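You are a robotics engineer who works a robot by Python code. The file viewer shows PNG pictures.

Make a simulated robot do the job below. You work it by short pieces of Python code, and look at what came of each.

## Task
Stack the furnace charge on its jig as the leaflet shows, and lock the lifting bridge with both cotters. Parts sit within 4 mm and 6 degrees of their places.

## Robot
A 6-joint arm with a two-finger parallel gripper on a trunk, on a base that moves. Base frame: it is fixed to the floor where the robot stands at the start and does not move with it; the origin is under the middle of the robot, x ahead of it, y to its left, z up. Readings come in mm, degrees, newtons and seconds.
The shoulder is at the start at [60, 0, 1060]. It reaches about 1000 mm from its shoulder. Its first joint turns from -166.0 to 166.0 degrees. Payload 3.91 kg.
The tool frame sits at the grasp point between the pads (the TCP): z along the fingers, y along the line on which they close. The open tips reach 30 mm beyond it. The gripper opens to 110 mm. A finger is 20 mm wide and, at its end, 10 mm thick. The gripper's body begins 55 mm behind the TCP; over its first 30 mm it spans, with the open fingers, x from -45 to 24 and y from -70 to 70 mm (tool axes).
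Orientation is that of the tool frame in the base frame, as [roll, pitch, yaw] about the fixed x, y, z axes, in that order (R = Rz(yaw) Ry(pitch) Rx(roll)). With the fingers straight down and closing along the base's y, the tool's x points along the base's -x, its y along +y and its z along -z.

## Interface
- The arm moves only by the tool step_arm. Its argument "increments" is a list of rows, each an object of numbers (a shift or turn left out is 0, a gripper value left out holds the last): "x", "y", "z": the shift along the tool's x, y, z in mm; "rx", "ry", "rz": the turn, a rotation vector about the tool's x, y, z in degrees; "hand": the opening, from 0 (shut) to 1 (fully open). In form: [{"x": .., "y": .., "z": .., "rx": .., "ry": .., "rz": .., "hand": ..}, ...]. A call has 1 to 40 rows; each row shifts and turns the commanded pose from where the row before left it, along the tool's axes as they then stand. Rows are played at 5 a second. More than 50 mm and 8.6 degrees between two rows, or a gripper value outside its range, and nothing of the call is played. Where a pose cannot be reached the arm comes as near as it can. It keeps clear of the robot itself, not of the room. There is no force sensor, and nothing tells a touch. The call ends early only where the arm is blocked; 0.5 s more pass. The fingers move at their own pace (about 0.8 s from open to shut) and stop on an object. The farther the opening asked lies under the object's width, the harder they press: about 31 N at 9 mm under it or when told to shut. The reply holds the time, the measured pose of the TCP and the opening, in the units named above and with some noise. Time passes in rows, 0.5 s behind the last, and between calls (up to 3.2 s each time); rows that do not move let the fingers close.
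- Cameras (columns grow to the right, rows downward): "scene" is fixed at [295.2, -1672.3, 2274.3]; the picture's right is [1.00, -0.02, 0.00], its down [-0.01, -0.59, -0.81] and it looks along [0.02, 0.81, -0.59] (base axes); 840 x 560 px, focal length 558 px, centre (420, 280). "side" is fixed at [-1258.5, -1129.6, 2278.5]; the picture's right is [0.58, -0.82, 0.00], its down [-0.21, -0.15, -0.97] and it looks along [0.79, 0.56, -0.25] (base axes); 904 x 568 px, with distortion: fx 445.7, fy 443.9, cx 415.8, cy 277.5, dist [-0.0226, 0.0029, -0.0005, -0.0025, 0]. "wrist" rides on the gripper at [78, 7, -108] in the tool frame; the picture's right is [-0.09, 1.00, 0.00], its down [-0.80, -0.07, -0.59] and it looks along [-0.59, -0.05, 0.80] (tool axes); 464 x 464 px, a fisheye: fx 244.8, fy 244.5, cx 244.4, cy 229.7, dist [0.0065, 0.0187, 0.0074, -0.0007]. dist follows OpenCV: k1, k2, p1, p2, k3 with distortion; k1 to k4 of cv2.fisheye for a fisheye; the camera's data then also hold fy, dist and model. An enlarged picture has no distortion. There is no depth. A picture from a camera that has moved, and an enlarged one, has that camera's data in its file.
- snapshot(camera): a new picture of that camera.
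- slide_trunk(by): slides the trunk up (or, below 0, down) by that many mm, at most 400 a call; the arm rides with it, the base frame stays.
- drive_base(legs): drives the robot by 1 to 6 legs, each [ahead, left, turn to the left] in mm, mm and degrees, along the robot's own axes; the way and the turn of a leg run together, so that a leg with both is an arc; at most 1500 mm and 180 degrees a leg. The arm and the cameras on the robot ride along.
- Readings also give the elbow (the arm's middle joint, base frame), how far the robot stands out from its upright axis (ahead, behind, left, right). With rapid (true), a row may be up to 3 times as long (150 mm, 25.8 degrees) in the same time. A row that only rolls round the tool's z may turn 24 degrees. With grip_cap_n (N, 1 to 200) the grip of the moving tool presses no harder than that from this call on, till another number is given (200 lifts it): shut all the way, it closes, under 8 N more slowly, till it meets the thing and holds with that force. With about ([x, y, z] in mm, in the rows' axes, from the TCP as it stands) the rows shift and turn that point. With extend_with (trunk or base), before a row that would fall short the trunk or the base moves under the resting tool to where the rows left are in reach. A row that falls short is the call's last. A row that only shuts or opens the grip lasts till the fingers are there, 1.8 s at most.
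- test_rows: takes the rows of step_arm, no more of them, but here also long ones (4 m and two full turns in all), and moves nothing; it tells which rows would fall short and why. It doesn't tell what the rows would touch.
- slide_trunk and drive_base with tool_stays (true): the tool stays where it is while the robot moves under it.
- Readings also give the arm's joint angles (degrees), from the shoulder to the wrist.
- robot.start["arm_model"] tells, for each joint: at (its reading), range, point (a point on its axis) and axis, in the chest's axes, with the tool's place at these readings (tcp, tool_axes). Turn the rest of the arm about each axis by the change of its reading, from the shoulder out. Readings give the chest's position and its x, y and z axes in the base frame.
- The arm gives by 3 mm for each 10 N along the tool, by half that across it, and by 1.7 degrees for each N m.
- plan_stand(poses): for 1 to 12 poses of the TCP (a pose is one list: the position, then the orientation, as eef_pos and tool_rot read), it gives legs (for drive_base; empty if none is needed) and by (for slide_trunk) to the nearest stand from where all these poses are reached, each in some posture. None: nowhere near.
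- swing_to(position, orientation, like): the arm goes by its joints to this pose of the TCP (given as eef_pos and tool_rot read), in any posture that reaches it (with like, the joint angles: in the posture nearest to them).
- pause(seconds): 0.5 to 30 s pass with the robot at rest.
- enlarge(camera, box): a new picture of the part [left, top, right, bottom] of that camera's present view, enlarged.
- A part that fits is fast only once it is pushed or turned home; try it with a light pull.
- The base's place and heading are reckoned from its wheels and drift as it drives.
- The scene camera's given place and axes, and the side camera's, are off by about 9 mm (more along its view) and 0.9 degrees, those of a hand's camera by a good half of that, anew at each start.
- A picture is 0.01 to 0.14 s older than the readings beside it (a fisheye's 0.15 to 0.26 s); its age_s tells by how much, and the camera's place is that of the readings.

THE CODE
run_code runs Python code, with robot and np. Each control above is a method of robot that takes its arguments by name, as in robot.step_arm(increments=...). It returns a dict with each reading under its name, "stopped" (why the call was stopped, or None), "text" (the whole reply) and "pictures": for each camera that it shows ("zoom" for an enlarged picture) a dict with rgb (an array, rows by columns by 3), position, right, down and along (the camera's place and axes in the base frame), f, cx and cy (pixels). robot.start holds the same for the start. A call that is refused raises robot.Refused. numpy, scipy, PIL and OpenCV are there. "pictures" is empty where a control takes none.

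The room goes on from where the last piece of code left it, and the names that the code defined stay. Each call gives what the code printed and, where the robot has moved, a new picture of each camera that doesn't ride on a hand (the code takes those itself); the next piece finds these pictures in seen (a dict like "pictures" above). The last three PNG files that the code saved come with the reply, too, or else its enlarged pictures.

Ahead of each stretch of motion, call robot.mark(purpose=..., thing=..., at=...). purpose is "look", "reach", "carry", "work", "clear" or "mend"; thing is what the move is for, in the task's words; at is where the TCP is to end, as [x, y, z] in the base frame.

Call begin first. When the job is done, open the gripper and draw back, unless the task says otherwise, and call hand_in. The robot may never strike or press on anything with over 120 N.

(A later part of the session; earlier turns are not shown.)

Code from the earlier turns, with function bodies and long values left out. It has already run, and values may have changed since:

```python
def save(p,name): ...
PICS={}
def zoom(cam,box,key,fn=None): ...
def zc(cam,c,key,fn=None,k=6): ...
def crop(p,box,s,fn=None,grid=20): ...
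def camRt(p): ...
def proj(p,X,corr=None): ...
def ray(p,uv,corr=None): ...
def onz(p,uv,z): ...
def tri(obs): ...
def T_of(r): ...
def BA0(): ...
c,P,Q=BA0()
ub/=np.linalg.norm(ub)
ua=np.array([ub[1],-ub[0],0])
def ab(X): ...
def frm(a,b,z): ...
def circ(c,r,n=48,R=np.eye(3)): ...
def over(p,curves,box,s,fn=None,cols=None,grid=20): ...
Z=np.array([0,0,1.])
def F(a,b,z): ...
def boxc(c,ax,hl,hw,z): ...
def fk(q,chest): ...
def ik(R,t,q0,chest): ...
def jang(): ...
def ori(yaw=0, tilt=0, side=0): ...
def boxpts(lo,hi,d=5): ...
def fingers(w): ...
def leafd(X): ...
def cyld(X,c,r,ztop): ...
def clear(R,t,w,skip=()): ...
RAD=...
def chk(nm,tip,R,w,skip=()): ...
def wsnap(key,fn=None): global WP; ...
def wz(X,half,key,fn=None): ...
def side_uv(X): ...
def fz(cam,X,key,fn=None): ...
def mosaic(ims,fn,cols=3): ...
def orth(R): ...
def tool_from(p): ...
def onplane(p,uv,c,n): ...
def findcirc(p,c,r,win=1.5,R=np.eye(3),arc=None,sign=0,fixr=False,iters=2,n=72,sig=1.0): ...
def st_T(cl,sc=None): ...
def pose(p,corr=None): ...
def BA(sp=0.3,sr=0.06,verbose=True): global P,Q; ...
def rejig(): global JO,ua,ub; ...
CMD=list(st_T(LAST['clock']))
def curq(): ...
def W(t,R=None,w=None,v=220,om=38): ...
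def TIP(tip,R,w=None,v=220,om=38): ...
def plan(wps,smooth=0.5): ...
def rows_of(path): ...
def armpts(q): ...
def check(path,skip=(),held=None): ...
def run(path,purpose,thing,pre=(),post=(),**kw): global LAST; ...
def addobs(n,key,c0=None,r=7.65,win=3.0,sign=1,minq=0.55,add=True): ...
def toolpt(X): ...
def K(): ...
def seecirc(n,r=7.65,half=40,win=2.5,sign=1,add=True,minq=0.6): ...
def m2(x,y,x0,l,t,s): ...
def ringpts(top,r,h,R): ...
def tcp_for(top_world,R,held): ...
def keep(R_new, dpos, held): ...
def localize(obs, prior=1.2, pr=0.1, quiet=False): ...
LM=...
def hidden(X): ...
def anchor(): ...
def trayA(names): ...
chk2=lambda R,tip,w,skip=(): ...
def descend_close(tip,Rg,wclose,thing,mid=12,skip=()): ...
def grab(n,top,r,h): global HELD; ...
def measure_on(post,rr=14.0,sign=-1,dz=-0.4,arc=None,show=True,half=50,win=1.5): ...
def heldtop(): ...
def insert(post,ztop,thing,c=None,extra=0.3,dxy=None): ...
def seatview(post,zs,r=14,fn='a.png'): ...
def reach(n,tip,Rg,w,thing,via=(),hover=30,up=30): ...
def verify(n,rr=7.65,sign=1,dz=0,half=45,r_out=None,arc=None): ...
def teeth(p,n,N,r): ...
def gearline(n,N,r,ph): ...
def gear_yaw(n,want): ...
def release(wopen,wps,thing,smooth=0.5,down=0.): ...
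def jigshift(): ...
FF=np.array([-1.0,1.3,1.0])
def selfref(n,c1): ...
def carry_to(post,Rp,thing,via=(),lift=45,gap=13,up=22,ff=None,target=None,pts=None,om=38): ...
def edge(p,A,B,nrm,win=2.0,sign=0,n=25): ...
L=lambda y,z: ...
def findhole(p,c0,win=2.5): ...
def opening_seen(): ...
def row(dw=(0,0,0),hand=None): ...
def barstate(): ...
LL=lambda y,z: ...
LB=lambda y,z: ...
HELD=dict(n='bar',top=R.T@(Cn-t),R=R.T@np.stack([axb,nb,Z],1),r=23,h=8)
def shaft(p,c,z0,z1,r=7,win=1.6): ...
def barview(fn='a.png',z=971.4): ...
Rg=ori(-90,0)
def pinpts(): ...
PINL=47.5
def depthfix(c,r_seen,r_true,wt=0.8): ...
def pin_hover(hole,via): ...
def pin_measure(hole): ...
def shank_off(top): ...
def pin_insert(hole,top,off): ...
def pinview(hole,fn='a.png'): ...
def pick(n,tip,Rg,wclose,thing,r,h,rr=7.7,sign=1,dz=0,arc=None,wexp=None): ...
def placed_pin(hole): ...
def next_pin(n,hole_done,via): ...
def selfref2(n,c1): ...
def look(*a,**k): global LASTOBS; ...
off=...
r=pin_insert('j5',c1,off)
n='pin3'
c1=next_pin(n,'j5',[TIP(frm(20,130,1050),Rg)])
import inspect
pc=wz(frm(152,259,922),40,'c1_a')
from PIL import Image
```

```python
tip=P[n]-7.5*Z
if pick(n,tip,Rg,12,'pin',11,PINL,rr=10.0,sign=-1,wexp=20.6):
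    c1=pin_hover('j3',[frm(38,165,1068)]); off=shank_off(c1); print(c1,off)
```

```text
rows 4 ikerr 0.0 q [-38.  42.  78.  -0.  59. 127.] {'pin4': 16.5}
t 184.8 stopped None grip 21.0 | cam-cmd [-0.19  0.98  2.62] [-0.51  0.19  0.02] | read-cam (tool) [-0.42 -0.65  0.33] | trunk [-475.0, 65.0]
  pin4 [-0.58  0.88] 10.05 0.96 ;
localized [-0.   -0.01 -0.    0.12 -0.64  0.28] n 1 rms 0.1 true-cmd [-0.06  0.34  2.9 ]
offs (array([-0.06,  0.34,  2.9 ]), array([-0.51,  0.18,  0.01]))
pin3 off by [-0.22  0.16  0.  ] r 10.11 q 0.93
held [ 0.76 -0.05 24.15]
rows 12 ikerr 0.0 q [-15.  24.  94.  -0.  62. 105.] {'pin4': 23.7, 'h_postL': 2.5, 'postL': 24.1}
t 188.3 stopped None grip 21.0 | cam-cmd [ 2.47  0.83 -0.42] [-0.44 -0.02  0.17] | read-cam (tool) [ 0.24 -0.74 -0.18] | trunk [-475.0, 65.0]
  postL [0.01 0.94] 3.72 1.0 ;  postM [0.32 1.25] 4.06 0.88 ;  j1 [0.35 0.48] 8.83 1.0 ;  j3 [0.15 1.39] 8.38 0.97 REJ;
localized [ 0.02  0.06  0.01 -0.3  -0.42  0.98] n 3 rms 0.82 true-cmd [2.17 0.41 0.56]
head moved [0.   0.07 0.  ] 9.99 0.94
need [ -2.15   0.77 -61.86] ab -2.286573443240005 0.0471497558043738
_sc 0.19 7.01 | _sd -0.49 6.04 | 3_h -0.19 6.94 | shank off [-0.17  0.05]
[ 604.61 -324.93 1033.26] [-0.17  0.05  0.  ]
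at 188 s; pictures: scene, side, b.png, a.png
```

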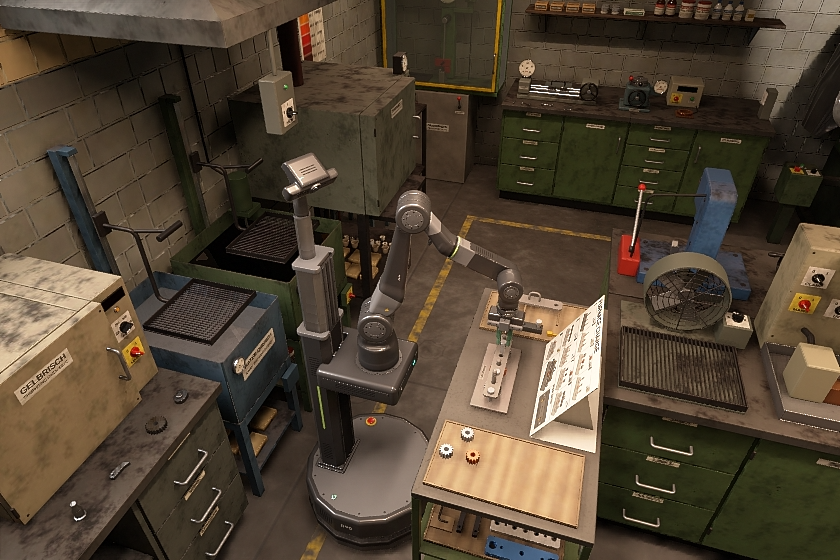

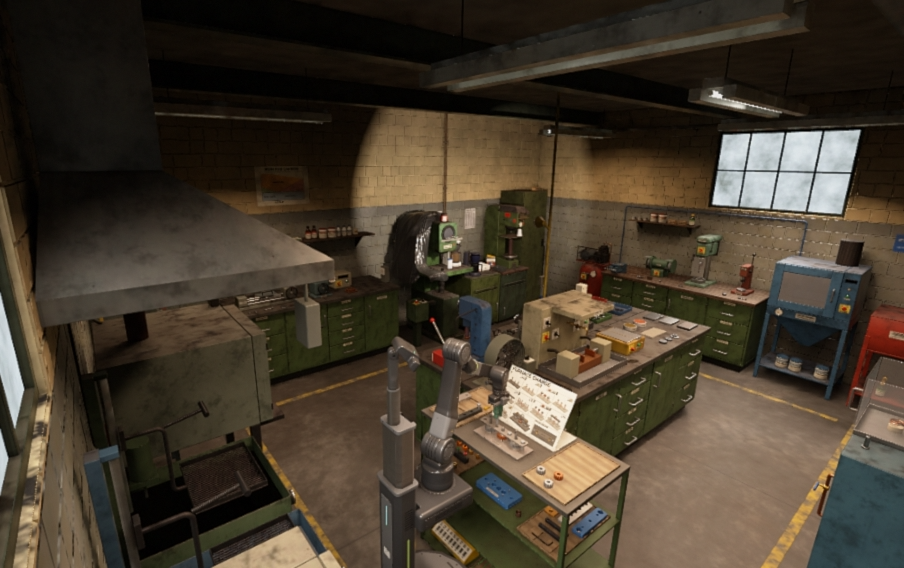

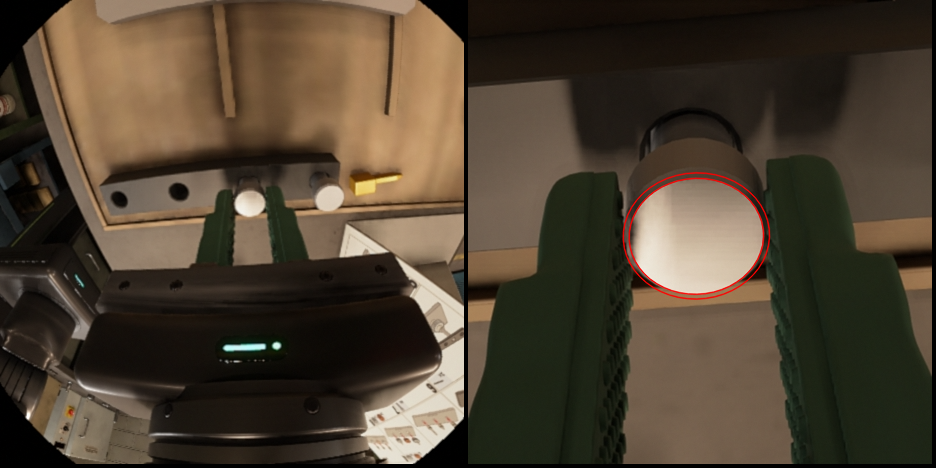

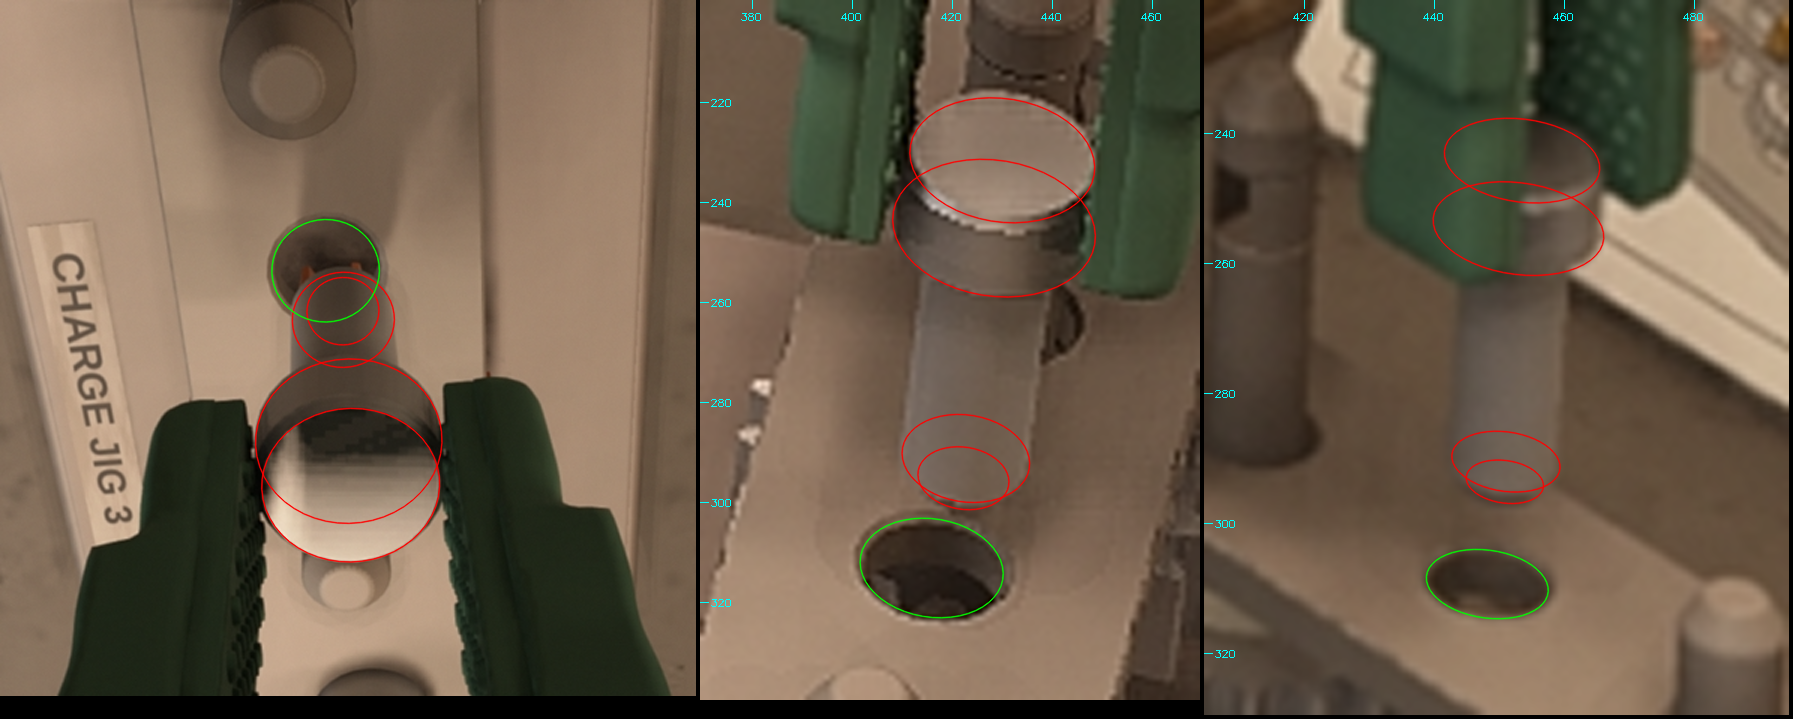

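```python
pin_insert('j3',c1,off)
```

```text
shift [-1.98  0.72  0.  ] gap 13.55751624060838 dz -51.75751624060838
rows 9 ikerr 0.0 q [-15.  28.  98.  -0.  54. 105.] {}
t 190.3 stopped None grip 21.0 | cam-cmd [-0.86 -0.26  0.13] [-0.4  -0.02  0.05] | read-cam (tool) [-0.83 -0.03 -1.21] | trunk [-475.0, 65.0]
localized [ 0.    0.    0.   -0.14 -0.38  0.61] n 0 rms 0 true-cmd [-1.01 -0.65  0.74]
[ 601.64 -324.85  982.24]
at 190 s; pictures: scene, side, a.png
```

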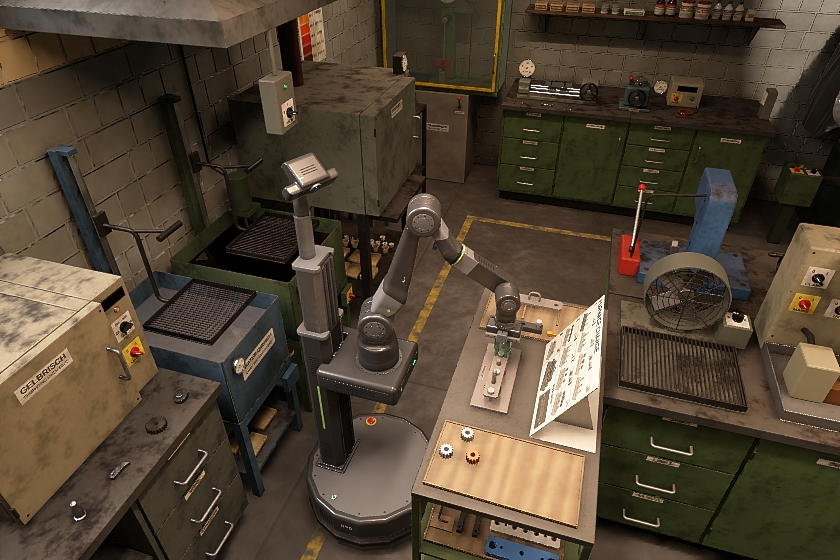

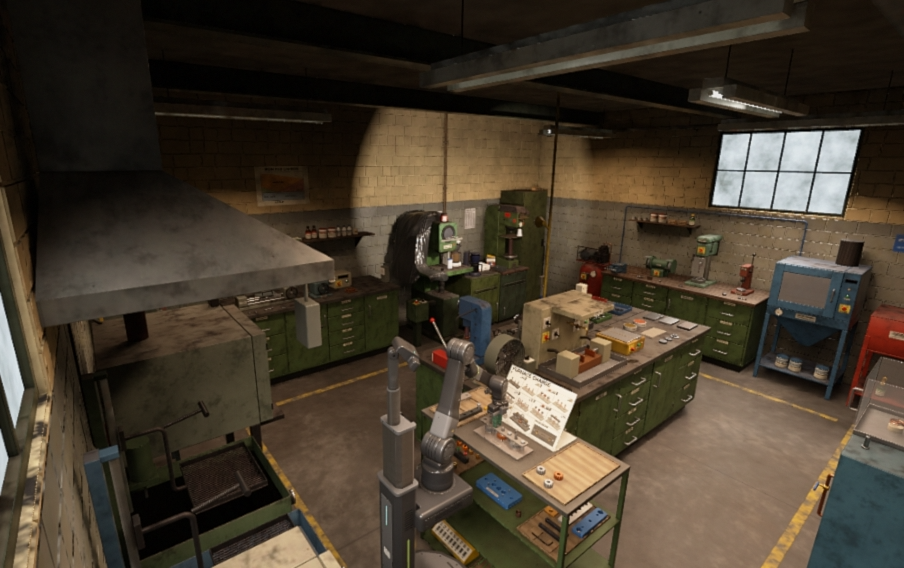

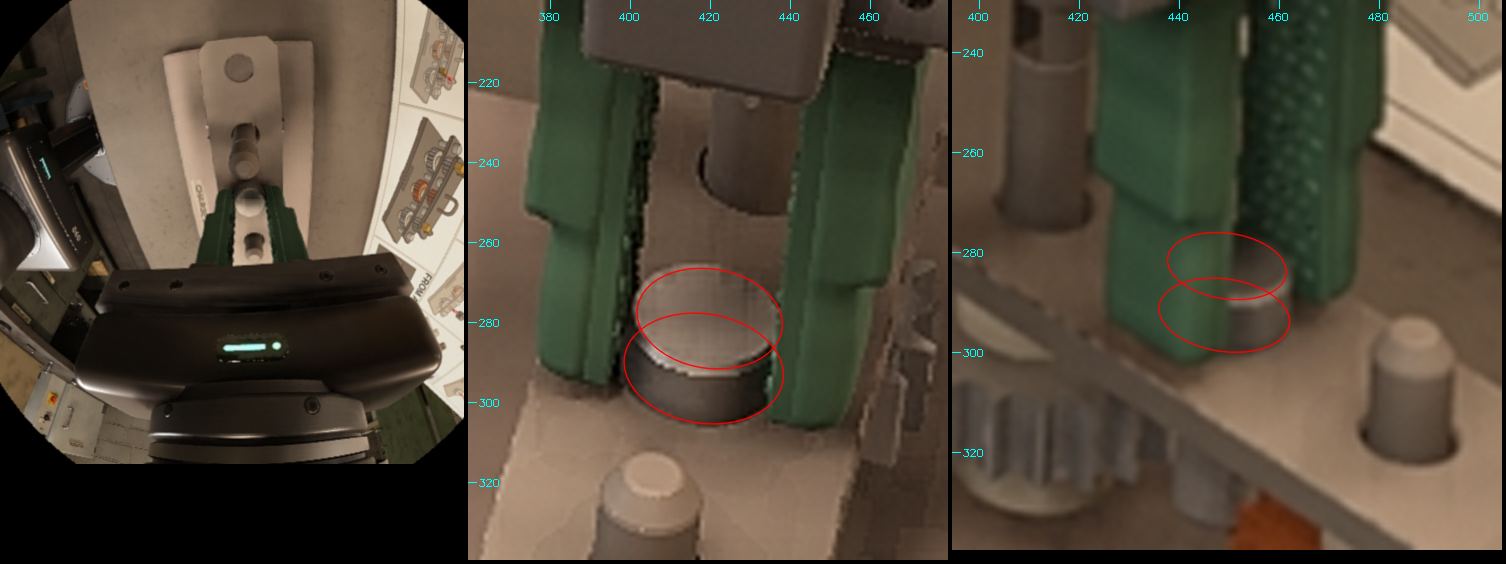

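```python
n='pin4'; c1=next_pin(n,'j3',[TIP(frm(40,150,1050),Rg)])
print(c1)
pc=wz(frm(152,259,922),45,'c1_b'); 
try:
    pc2=wz(frm(263,315,922),40,'c2_b'); mosaic([pc,pc2],'b.png')
except Exception as e: print(e)
```

```text
rows 5 ikerr 0.0 q [-17.  22.  92.  -0.  66. 107.] {}
t 192.3 stopped None grip 34.8 | cam-cmd [ 0.42  2.08 -2.67] [-0.4   0.05  0.04] | read-cam (tool) [ 0.23 -2.53  0.31] | trunk [-475.0, 65.0]
rows 10 ikerr 0.0 q [-34.  46.  67.  -0.  67. 124.] {'postL': 24.3, 'pin4': 15.9}
t 195.4 stopped None grip 34.8 | cam-cmd [-2.08 -2.33  2.71] [-0.49  0.03  0.06] | read-cam (tool) [-1.12  0.47 -1.18] | trunk [-475.0, 65.0]

localized [ 0.    0.    0.    0.05 -0.6   0.59] n 0 rms 0 true-cmd [-2.03 -2.93  3.31]
offs (array([-2.03, -2.93,  3.31]), array([-0.49,  0.03,  0.06]))
pin4 off by [-1.52 -0.02  0.  ] r 10.16 q 1.0
localized [-0.   -0.01 -0.    1.49 -0.67  0.4 ] n 1 rms 0.14 true-cmd [-0.59 -3.    3.11]
[ 765.67 -140.19  959.6 ]
at 195 s; pictures: scene, side, c.png, a.png, b.png
```

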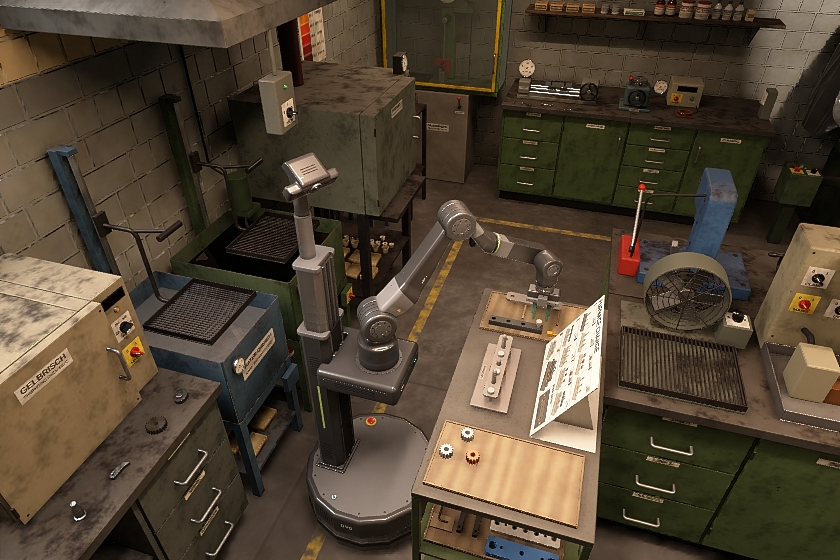

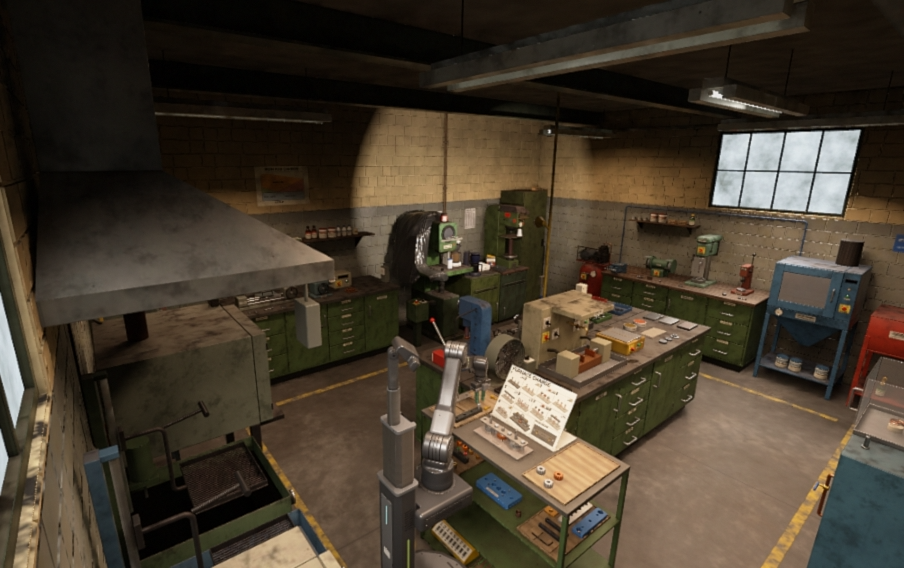

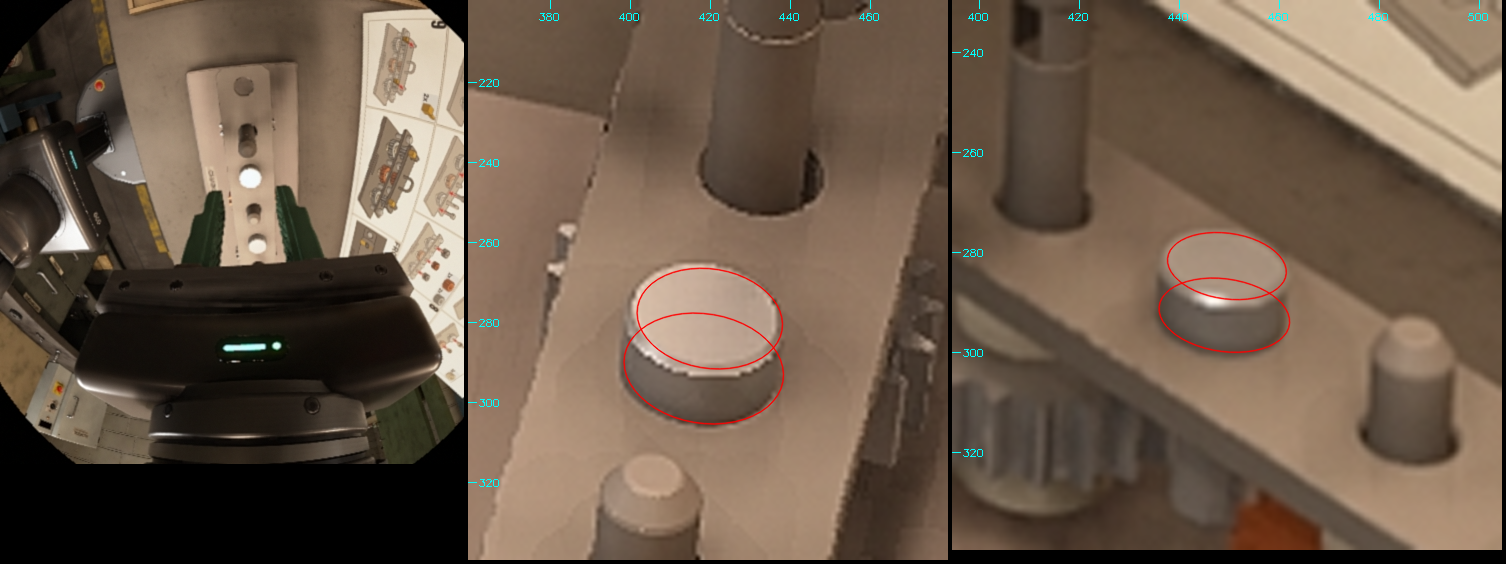

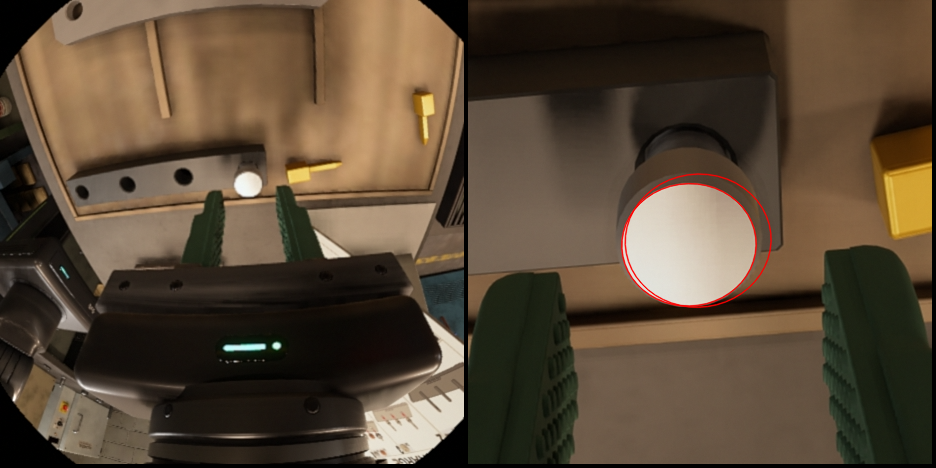

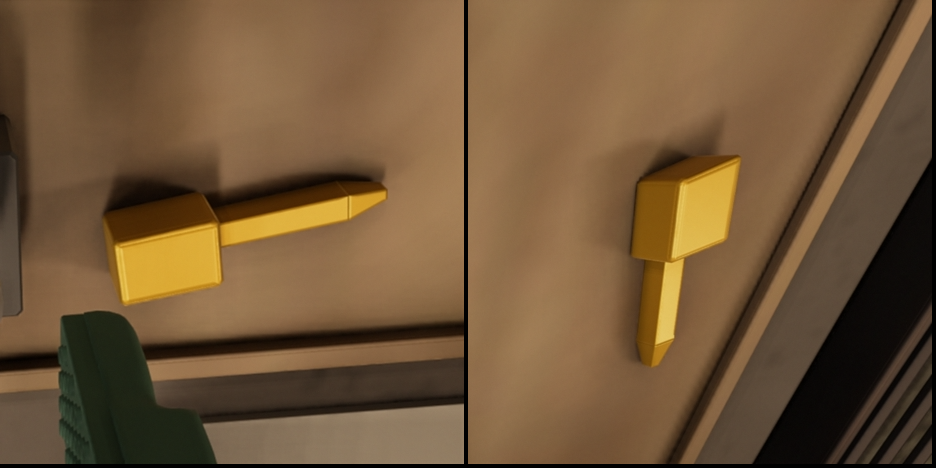

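```python
tip=P[n]-7.5*Z
if pick(n,tip,Rg,12,'pin',11,PINL,rr=10.0,sign=-1,wexp=20.6):
    pc=wz(frm(152,259,922),50,'c1_c'); pc2=wz(frm(263,315,922),40,'c2_c')
    tgt=P['j1']+(0.8+12+PINL)*Z
    path=carry_to(None,Rg,'pin',via=[],lift=58,target=tgt,up=22,ff=np.array([0,-1.,1]),pts=pinpts())
    for R_,t_,w_ in path: print(np.round(ab(R_@HELD['top']+t_),1), round((R_@HELD['top']+t_)[2]-PINL,1))
```

```text
rows 4 ikerr 0.0 q [-34.  47.  68.  -0.  64. 124.] {}
t 197.3 stopped None grip 21.0 | cam-cmd [ 0.65  0.3  -2.93] [-0.47  0.16  0.05] | read-cam (tool) [-0.53 -0.18 -1.63] | trunk [-475.0, 65.0]

localized [ 0.    0.    0.   -0.17 -0.22  0.82] n 0 rms 0 true-cmd [ 0.48  0.09 -2.12]
offs (array([ 0.48,  0.09, -2.12]), array([-0.47,  0.16,  0.05]))
pin4 off by [0.69 0.57 0.  ] r 10.06 q 0.97
held [ 1.11  0.06 19.71]
rows 11 ikerr 0.0 q [-26.  26.  92.  -0.  62. 115.] {'h_postL': 24.1}
[ 98.8 271.  965.4] 917.9
[ 98.8 271.  979.7] 932.2
[  97.   268.4 1001. ] 953.5
[  87.3  254.1 1018.2] 970.7
[  69.   227.2 1029.4] 981.9
[  46.7  194.3 1037.7] 990.2
[  24.6  161.8 1045.7] 998.2
[   8.8  138.5 1047.8] 1000.3
[   1.4  127.8 1042.6] 995.1
[   0.9  126.9 1035.5] 988.0
[   0.9  126.9 1032.7] 985.2
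at 197 s; pictures: scene, side, b.png
```

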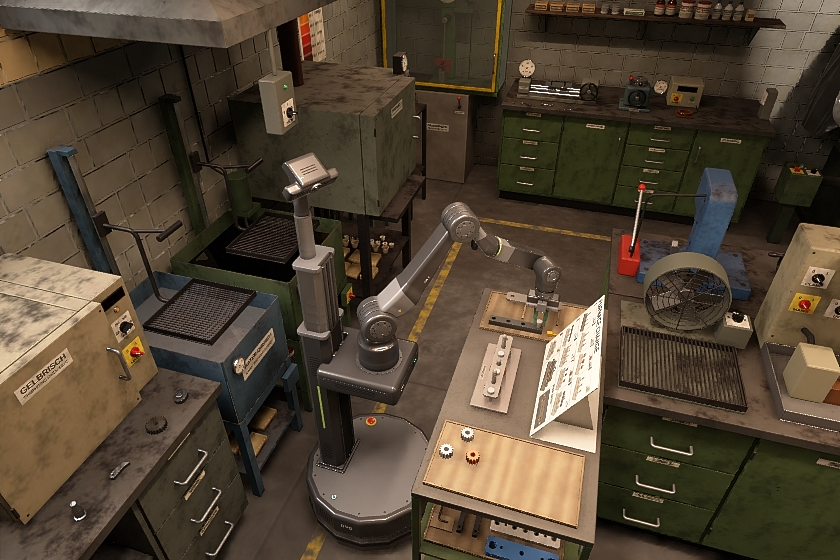

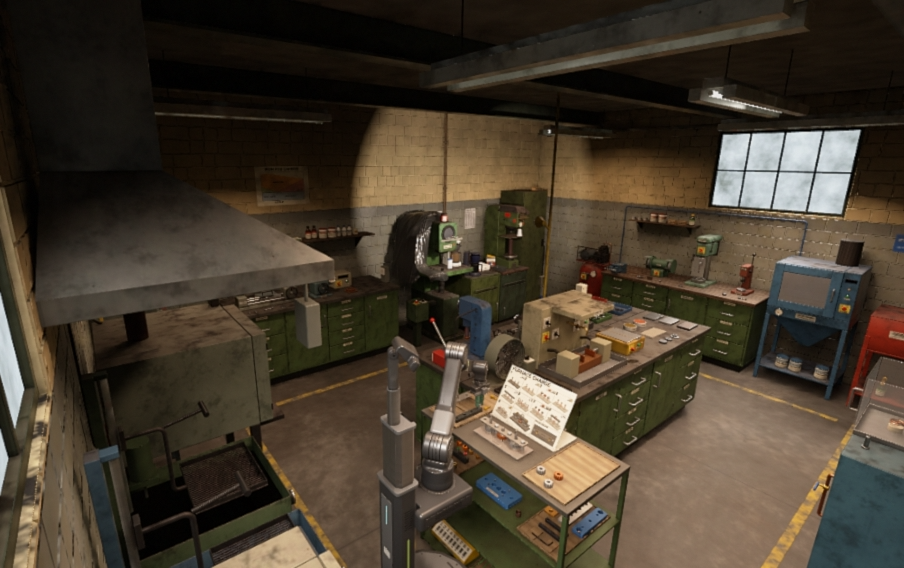

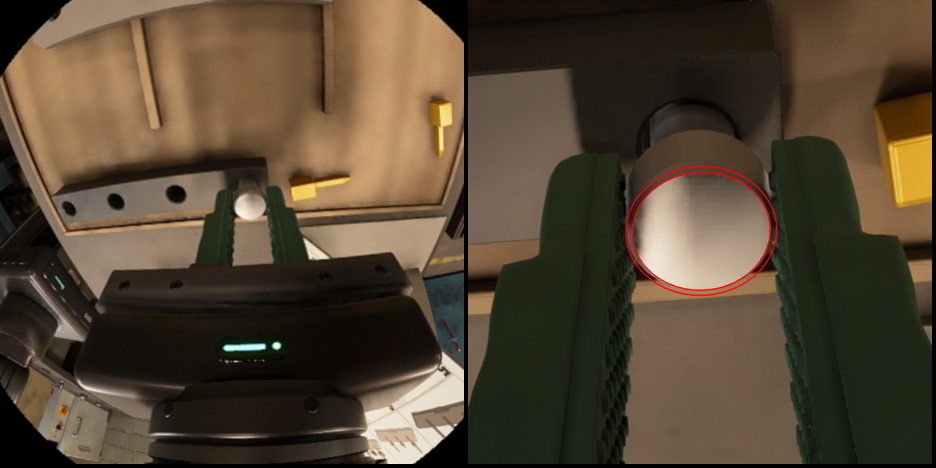

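```python
run(path,'carry','pin'); look(); anchor(); c1=pin_measure('j1'); off=shank_off(c1); print(c1,off)
```

```text
t 199.8 stopped None grip 21.0 | cam-cmd [ 0.85 -0.24 -1.11] [-0.41  0.17  0.04] | read-cam (tool) [-1.11 -0.9  -1.1 ] | trunk [-475.0, 65.0]
  postL [0.7 2.4] 3.46 0.83 ;  j1 [0.47 2.05] 8.26 0.99 REJ;
localized [-0.01  0.    0.   -0.92 -1.76  1.75] n 1 rms 0.16 true-cmd [-0.07 -2.    0.64]
head moved [-0.01  0.08  0.  ] 9.97 0.98
need [  0.13   3.15 -61.93] ab -0.8797447783223654 3.02696059371653
_sc 0.56 7.01 | _sd 1.12 6.9 | 8_h -1.24 6.86 | shank off [-0.72  0.57]
[ 629.34 -246.72 1033.33] [-0.72  0.57  0.  ]
at 200 s; pictures: scene, side, a.png
```

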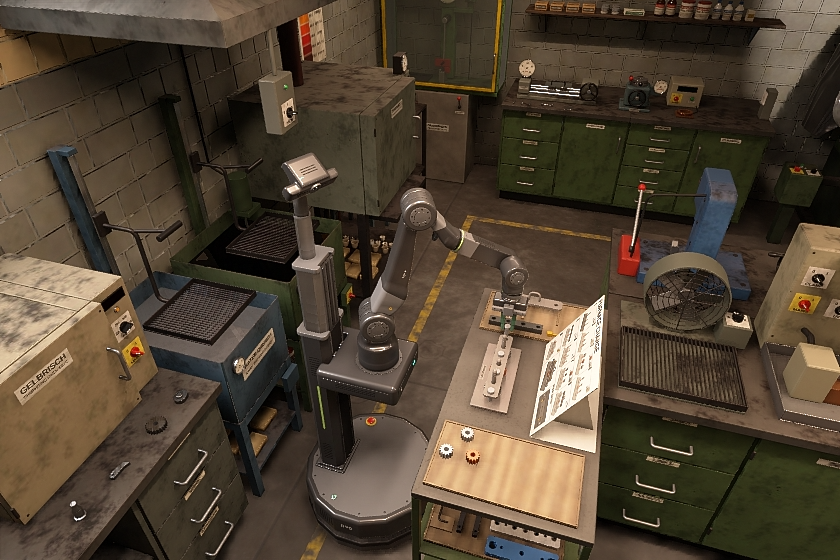

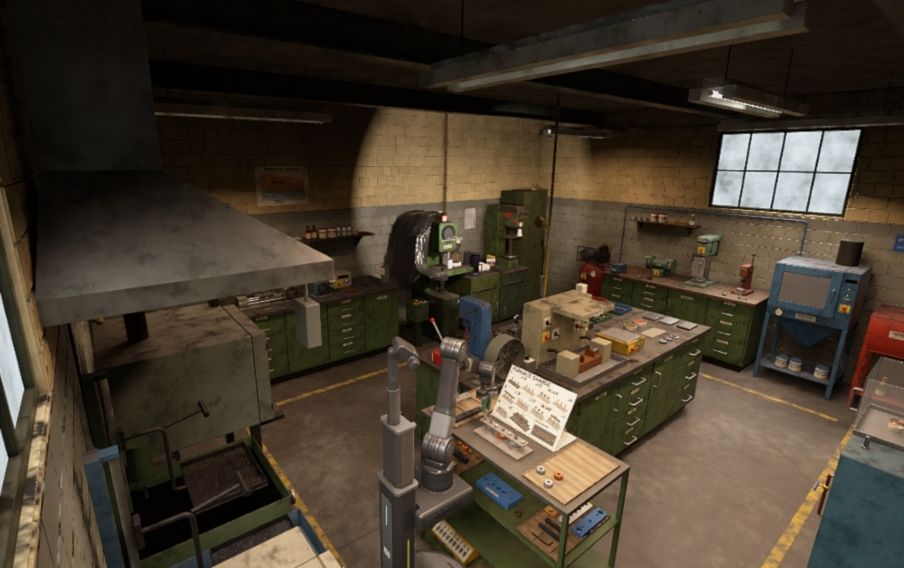

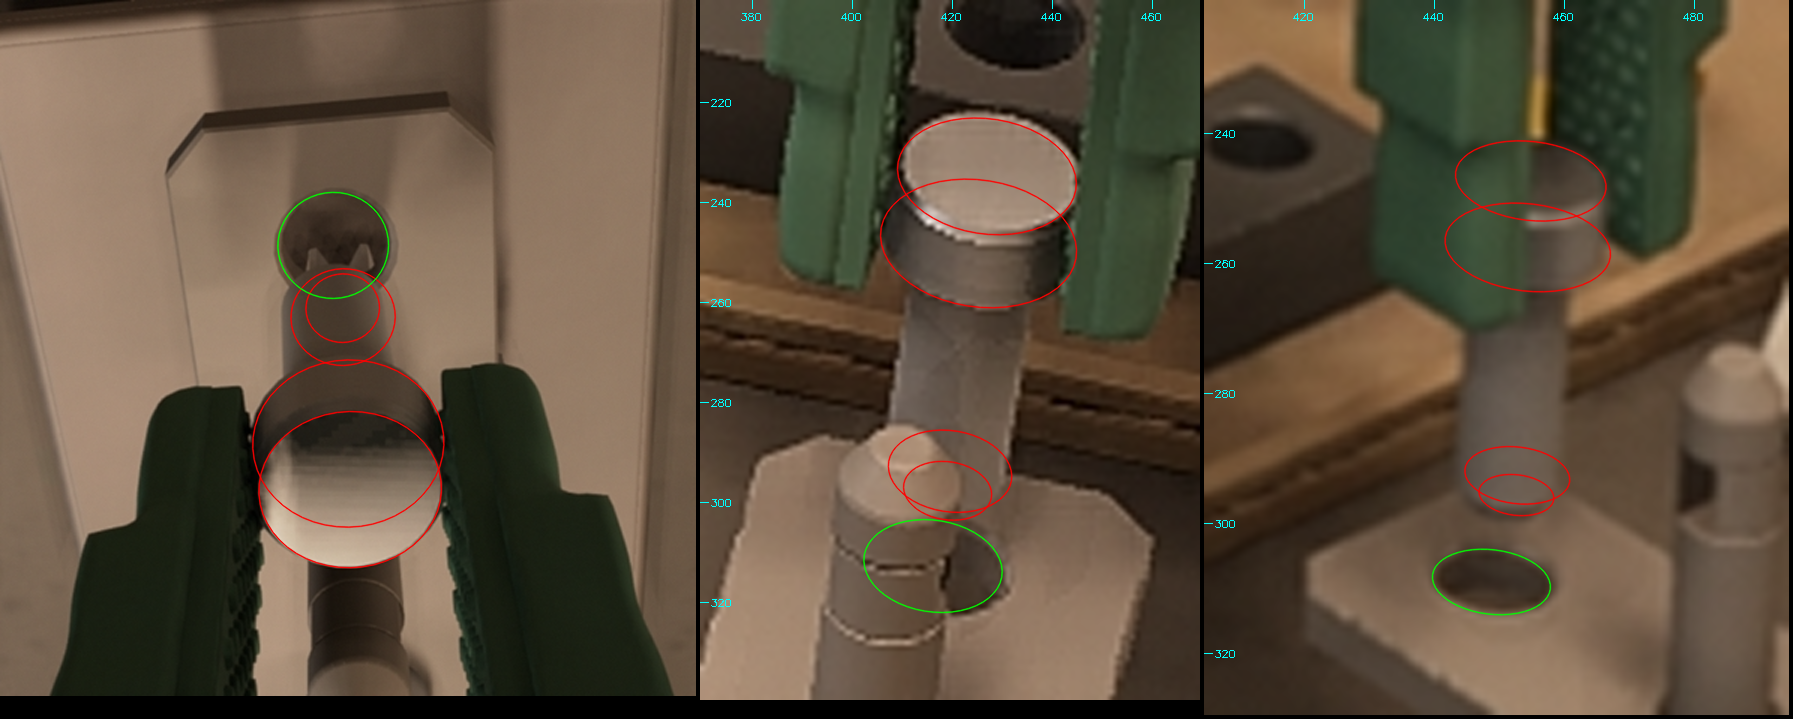

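```python
pin_insert('j1',c1,off)
```

```text
shift [0.85 2.58 0.  ] gap 13.628486559706175 dz -51.82848655970618
rows 10 ikerr 0.0 q [-26.  31.  95.  -0.  54. 115.] {'postL': 23.7}
t 202.0 stopped None grip 21.0 | cam-cmd [0.39 2.83 0.02] [-0.45 -0.01  0.02] | read-cam (tool) [-0.59 -0.78 -0.76] | trunk [-475.0, 65.0]
localized [ 0.    0.    0.   -0.46 -0.15  0.38] n 0 rms 0 true-cmd [-0.08  2.68  0.41]
[ 630.18 -241.47  981.91]
at 202 s; pictures: scene, side, a.png
```

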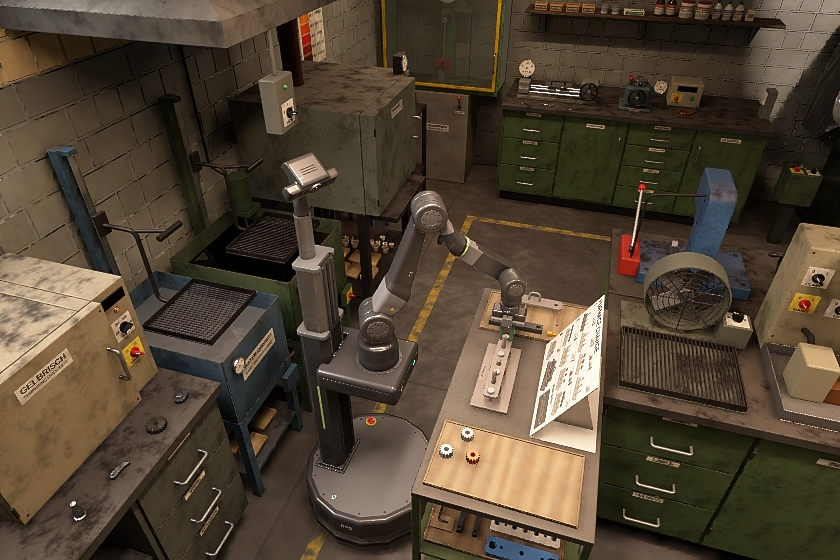

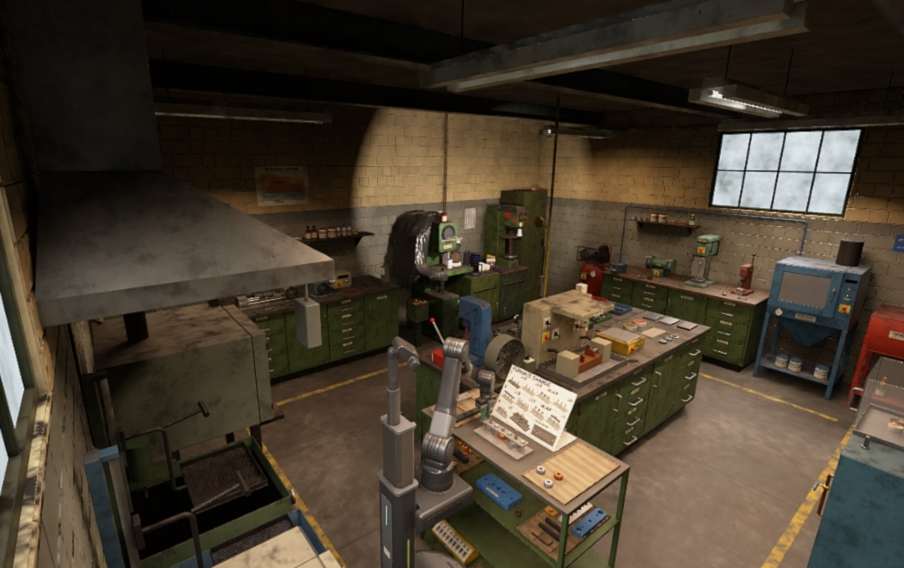

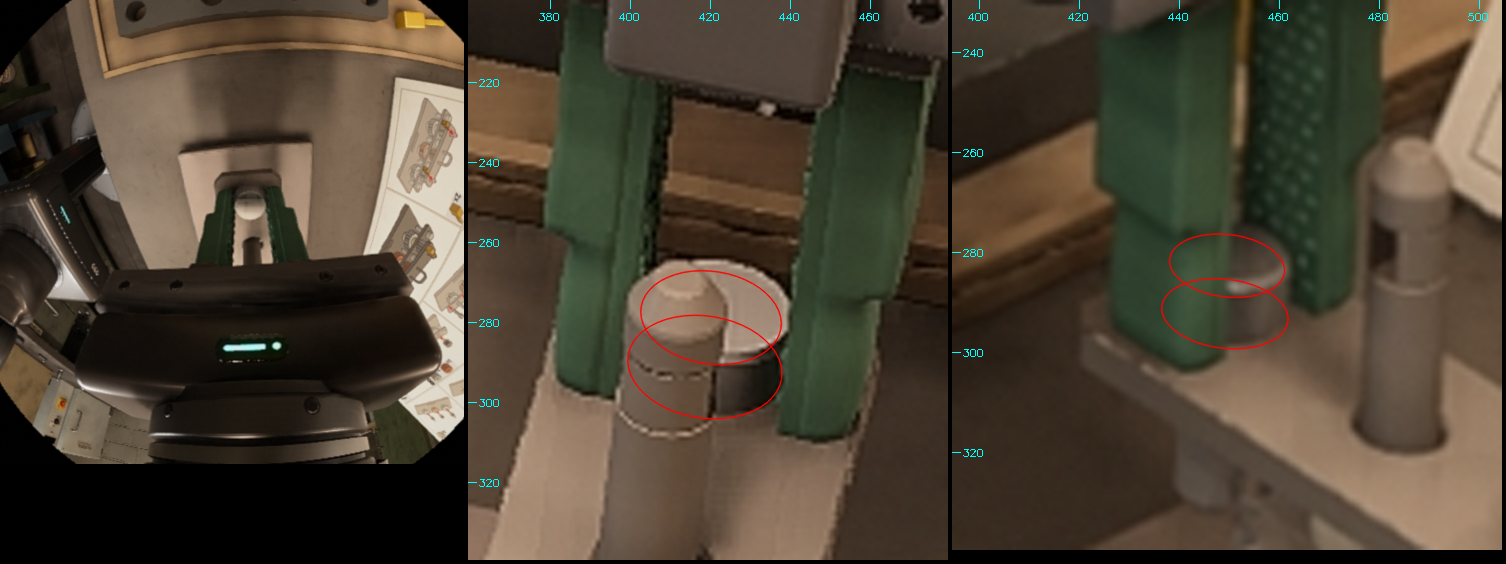

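```python
for m in ['pinionA','pinionB','pinionO']: print(m,P[m],ab(P[m]),gear_yaw(m,-90),RAD.get(m),LM.get(m))
trayA(['pinionA','pinionB','pinionO'])
print(list(LM.keys())); print(RAD); print(FF)
ims=[over(PICS[K()+'_sc'+m],[circ(P[m],7.75),circ(P[m],20)],(360,220,480,340),4) for m in ['pinionA','pinionB','pinionO']]
mosaic(ims,'a.png',3)
```

```text
pinionA [ 466.16 -608.23  933.99] [ -38.37 -269.76  933.99] -80.33636053309459 20 (7.6, 1)
pinionB [ 399.91 -665.54  934.  ] [ -82.97 -345.15  934.  ] -79.50988214030548 20 (7.6, 1)
pinionO [ 474.38 -685.94  934.04] [  -5.88 -340.83  934.04] -80.66946224355107 20 (7.6, 1)
pinionA w202.0_scpinionA d [ 0.05 -0.1   0.  ] r 7.67 q 1.0 ok
pinionB w202.0_scpinionB d [ 0.02 -0.05  0.  ] r 7.68 q 0.96 ok
pinionO w202.0_scpinionO d [ 0.06 -0.1   0.  ] r 7.65 q 0.97 ok
['postL', 'postR', 'postM', 'pinionA', 'pinionB', 'pinionO', 'j1']
{'pinionA': 20, 'pinionB': 20, 'pinionO': 20, 'bridgeH': 5, 'pinj7': 11, 'pinj5': 11, 'pinj3': 11}
[-1.   1.3  1. ]
at 202 s; pictures: a.png
```

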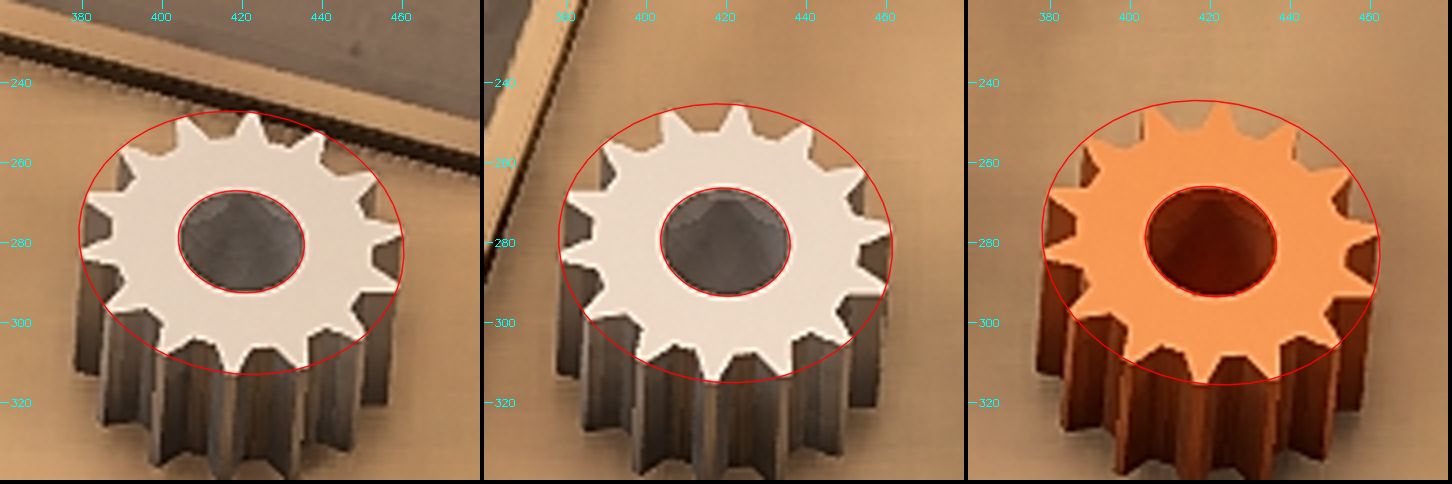

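```python
t1=CMD[1].copy()
release(35,[W(t1+[0,0,58],v=170),W(t1-12*ub-4*ua+[0,0,76])],'pin'); localize([],quiet=True); anchor(); placed_pin('j1'); LM.pop('pinj1'); pinview('j1','c.png')
n='pinionA'; Rg=ori(gear_yaw(n,-85),0); tip=P[n]-15*Z
if reach(n,tip,Rg,56,'pinion',via=[TIP(frm(-25,-125,1052),Rg,56)],hover=30,up=28):
    c1=verify(n,rr=7.65,sign=1)
    if np.linalg.norm(c1-P[n])<3: selfref2(n,c1)
```

```text
rows 5 ikerr 0.0 q [-25.  23.  91.  -0.  66. 114.] {}
t 204.6 stopped None grip 35.0 | cam-cmd [-0.63  0.36 -2.49] [-0.45  0.13 -0.01] | read-cam (tool) [ 0.21  0.01 -0.78] | trunk [-475.0, 65.0]
rows 14 ikerr 0.0 q [26. 35. 92. -0. 53. 54.] {'postL': 21.6, 'postR': 24.2, 'pinionA': 17.0}
t 208.3 stopped None grip 55.8 | cam-cmd [ 2.4  -0.83  1.22] [-0.22 -0.22 -0.11] | read-cam (tool) [ 0.8  -1.71 -0.8 ] | trunk [-475.0, 65.0]

localized [ 0.    0.    0.   -0.78  0.53  0.39] n 0 rms 0 true-cmd [ 1.62 -0.3   1.61]
offs (array([ 1.62, -0.3 ,  1.61]), array([-0.22, -0.22, -0.11]))
pinionA off by [0.64 0.63 0.  ] r 7.74 q 1.0
localized [-0.    0.    0.   -1.38  0.05  0.65] n 1 rms 0.08 true-cmd [ 1.02 -0.78  1.87]
at 208 s; pictures: scene, side, c.png, a.png
```

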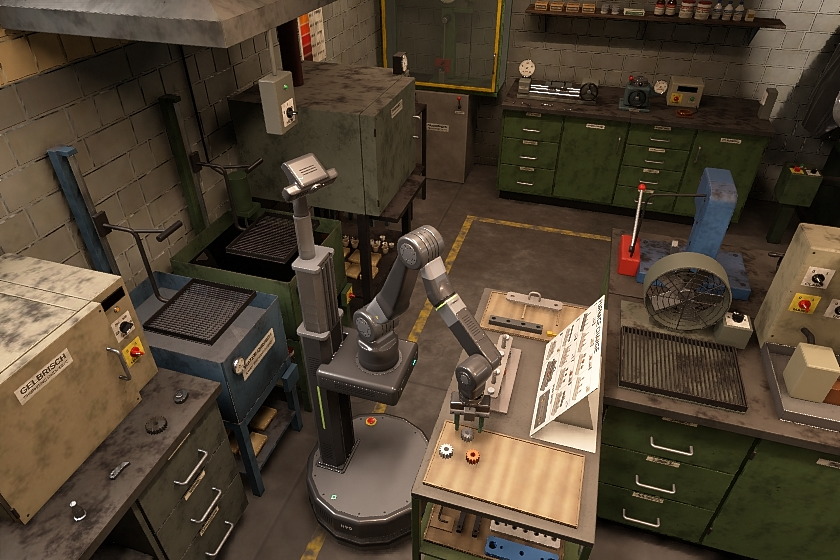

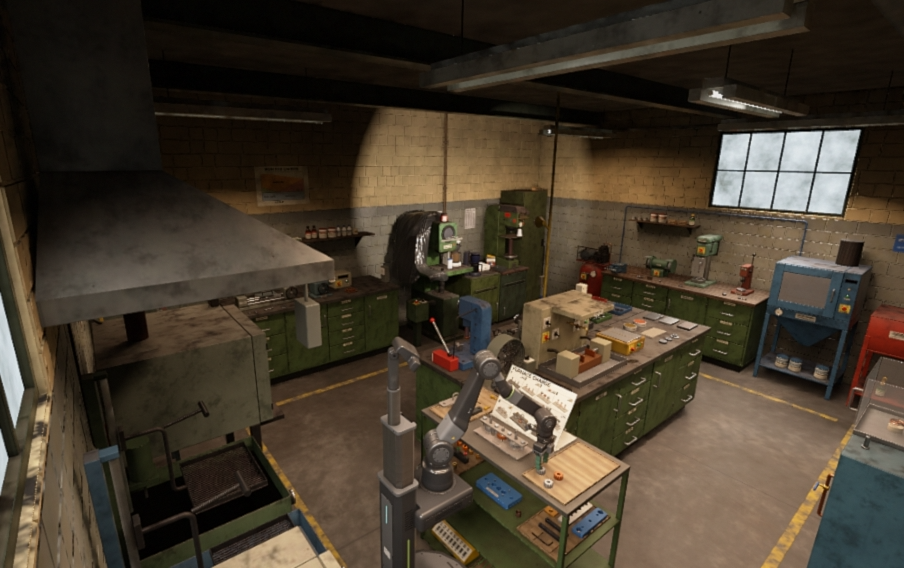

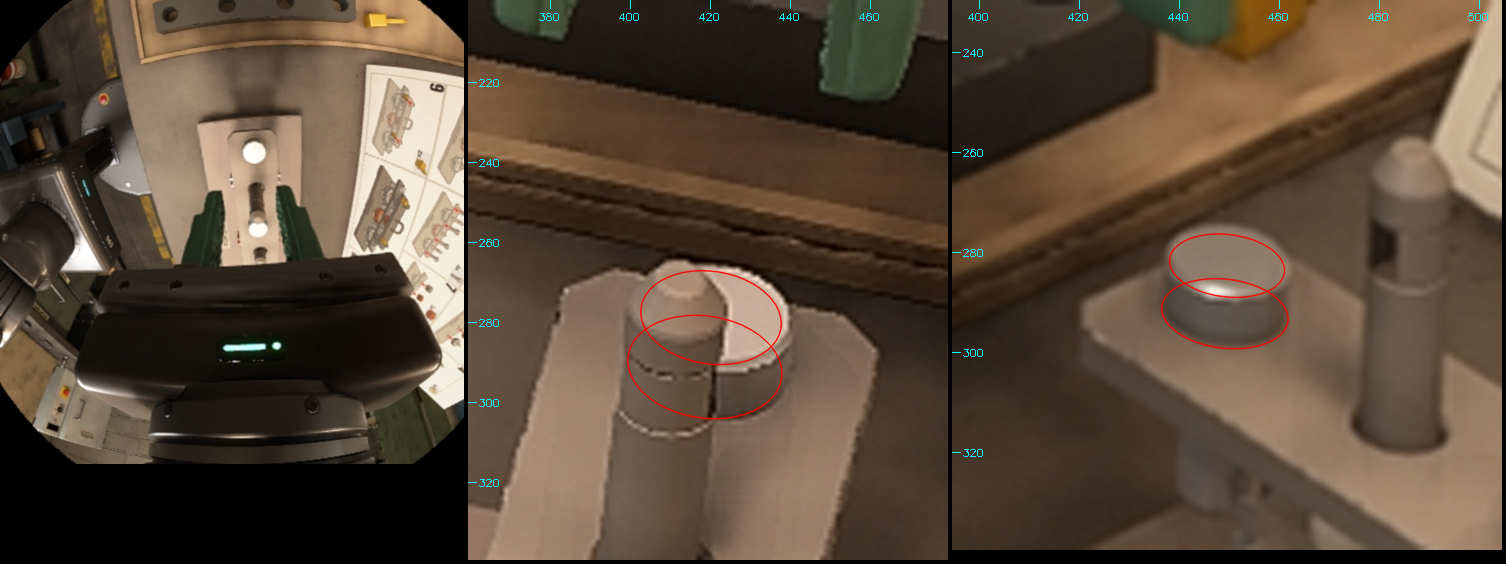

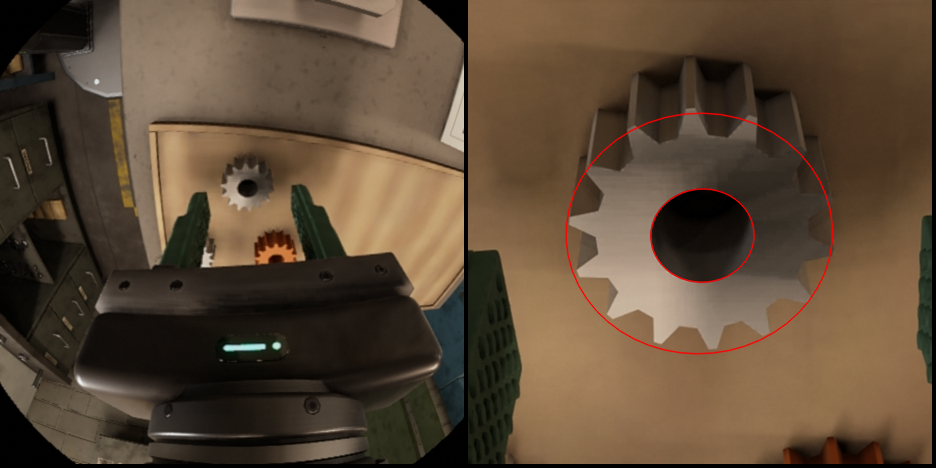

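```python
tip=P[n]-15*Z
Rp=ori(-90,0)
if pick(n,tip,Rg,29,'pinion',20,22.0,rr=7.7,sign=1,wexp=38):
    path=carry_to('postL',Rp,'pinion',via=[frm(-34,-185,1045),frm(-22,-85,1076)],lift=45,gap=12,up=18,ff=np.array([0,0.5,1.]))
    for R_,t_,w_ in path: print(np.round(ab(R_@HELD['top']+t_),1), round((R_@HELD['top']+t_)[2]-22,1))
```

```text
rows 5 ikerr 0.0 q [26. 38. 93. -0. 49. 54.] {'floor': 6.0}
t 210.3 stopped None grip 37.5 | cam-cmd [ 0.11 -0.5  -0.31] [-0.09 -0.09 -0.07] | read-cam (tool) [-0.77 -0.56  0.08] | trunk [-475.0, 65.0]

localized [ 0.    0.    0.   -0.34 -0.33 -0.04] n 0 rms 0 true-cmd [-0.23 -0.83 -0.35]
offs (array([-0.23, -0.83, -0.35]), array([-0.09, -0.09, -0.07]))
pinionA off by [-0.14  0.1   0.  ] r 7.74 q 0.99
held [ 1.31 -0.07 14.08]
rows 15 ikerr 0.0 q [-21.  23.  92.  -0.  65. 110.] {'floor': 10.9, 'h_postL': 18.0, 'h_postR': 23.2, 'postL': 22.4}
[ -38.6 -269.3  939.8] 917.8
[ -38.6 -269.   954.3] 932.3
[ -38.1 -260.1  977.6] 955.6
[ -36.9 -238.7 1002.6] 980.6
[ -35.  -206.6 1026.9] 1004.9
[ -31.9 -171.1 1046.5] 1024.5
[ -27.8 -133.1 1061.1] 1039.1
[ -22.9  -93.4 1070.7] 1048.7
[ -17.9  -53.1 1075.8] 1053.8
[ -12.7  -12.2 1077. ] 1055.0
[  -7.4   28.8 1077.6] 1055.6
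[  -3.    63.1 1075.9] 1053.9
[  -0.6   81.7 1069.8] 1047.8
[  -0.2   85.5 1063.2] 1041.2
[  -0.2   85.5 1060.4] 1038.4
at 210 s; pictures: scene, side, b.png
```

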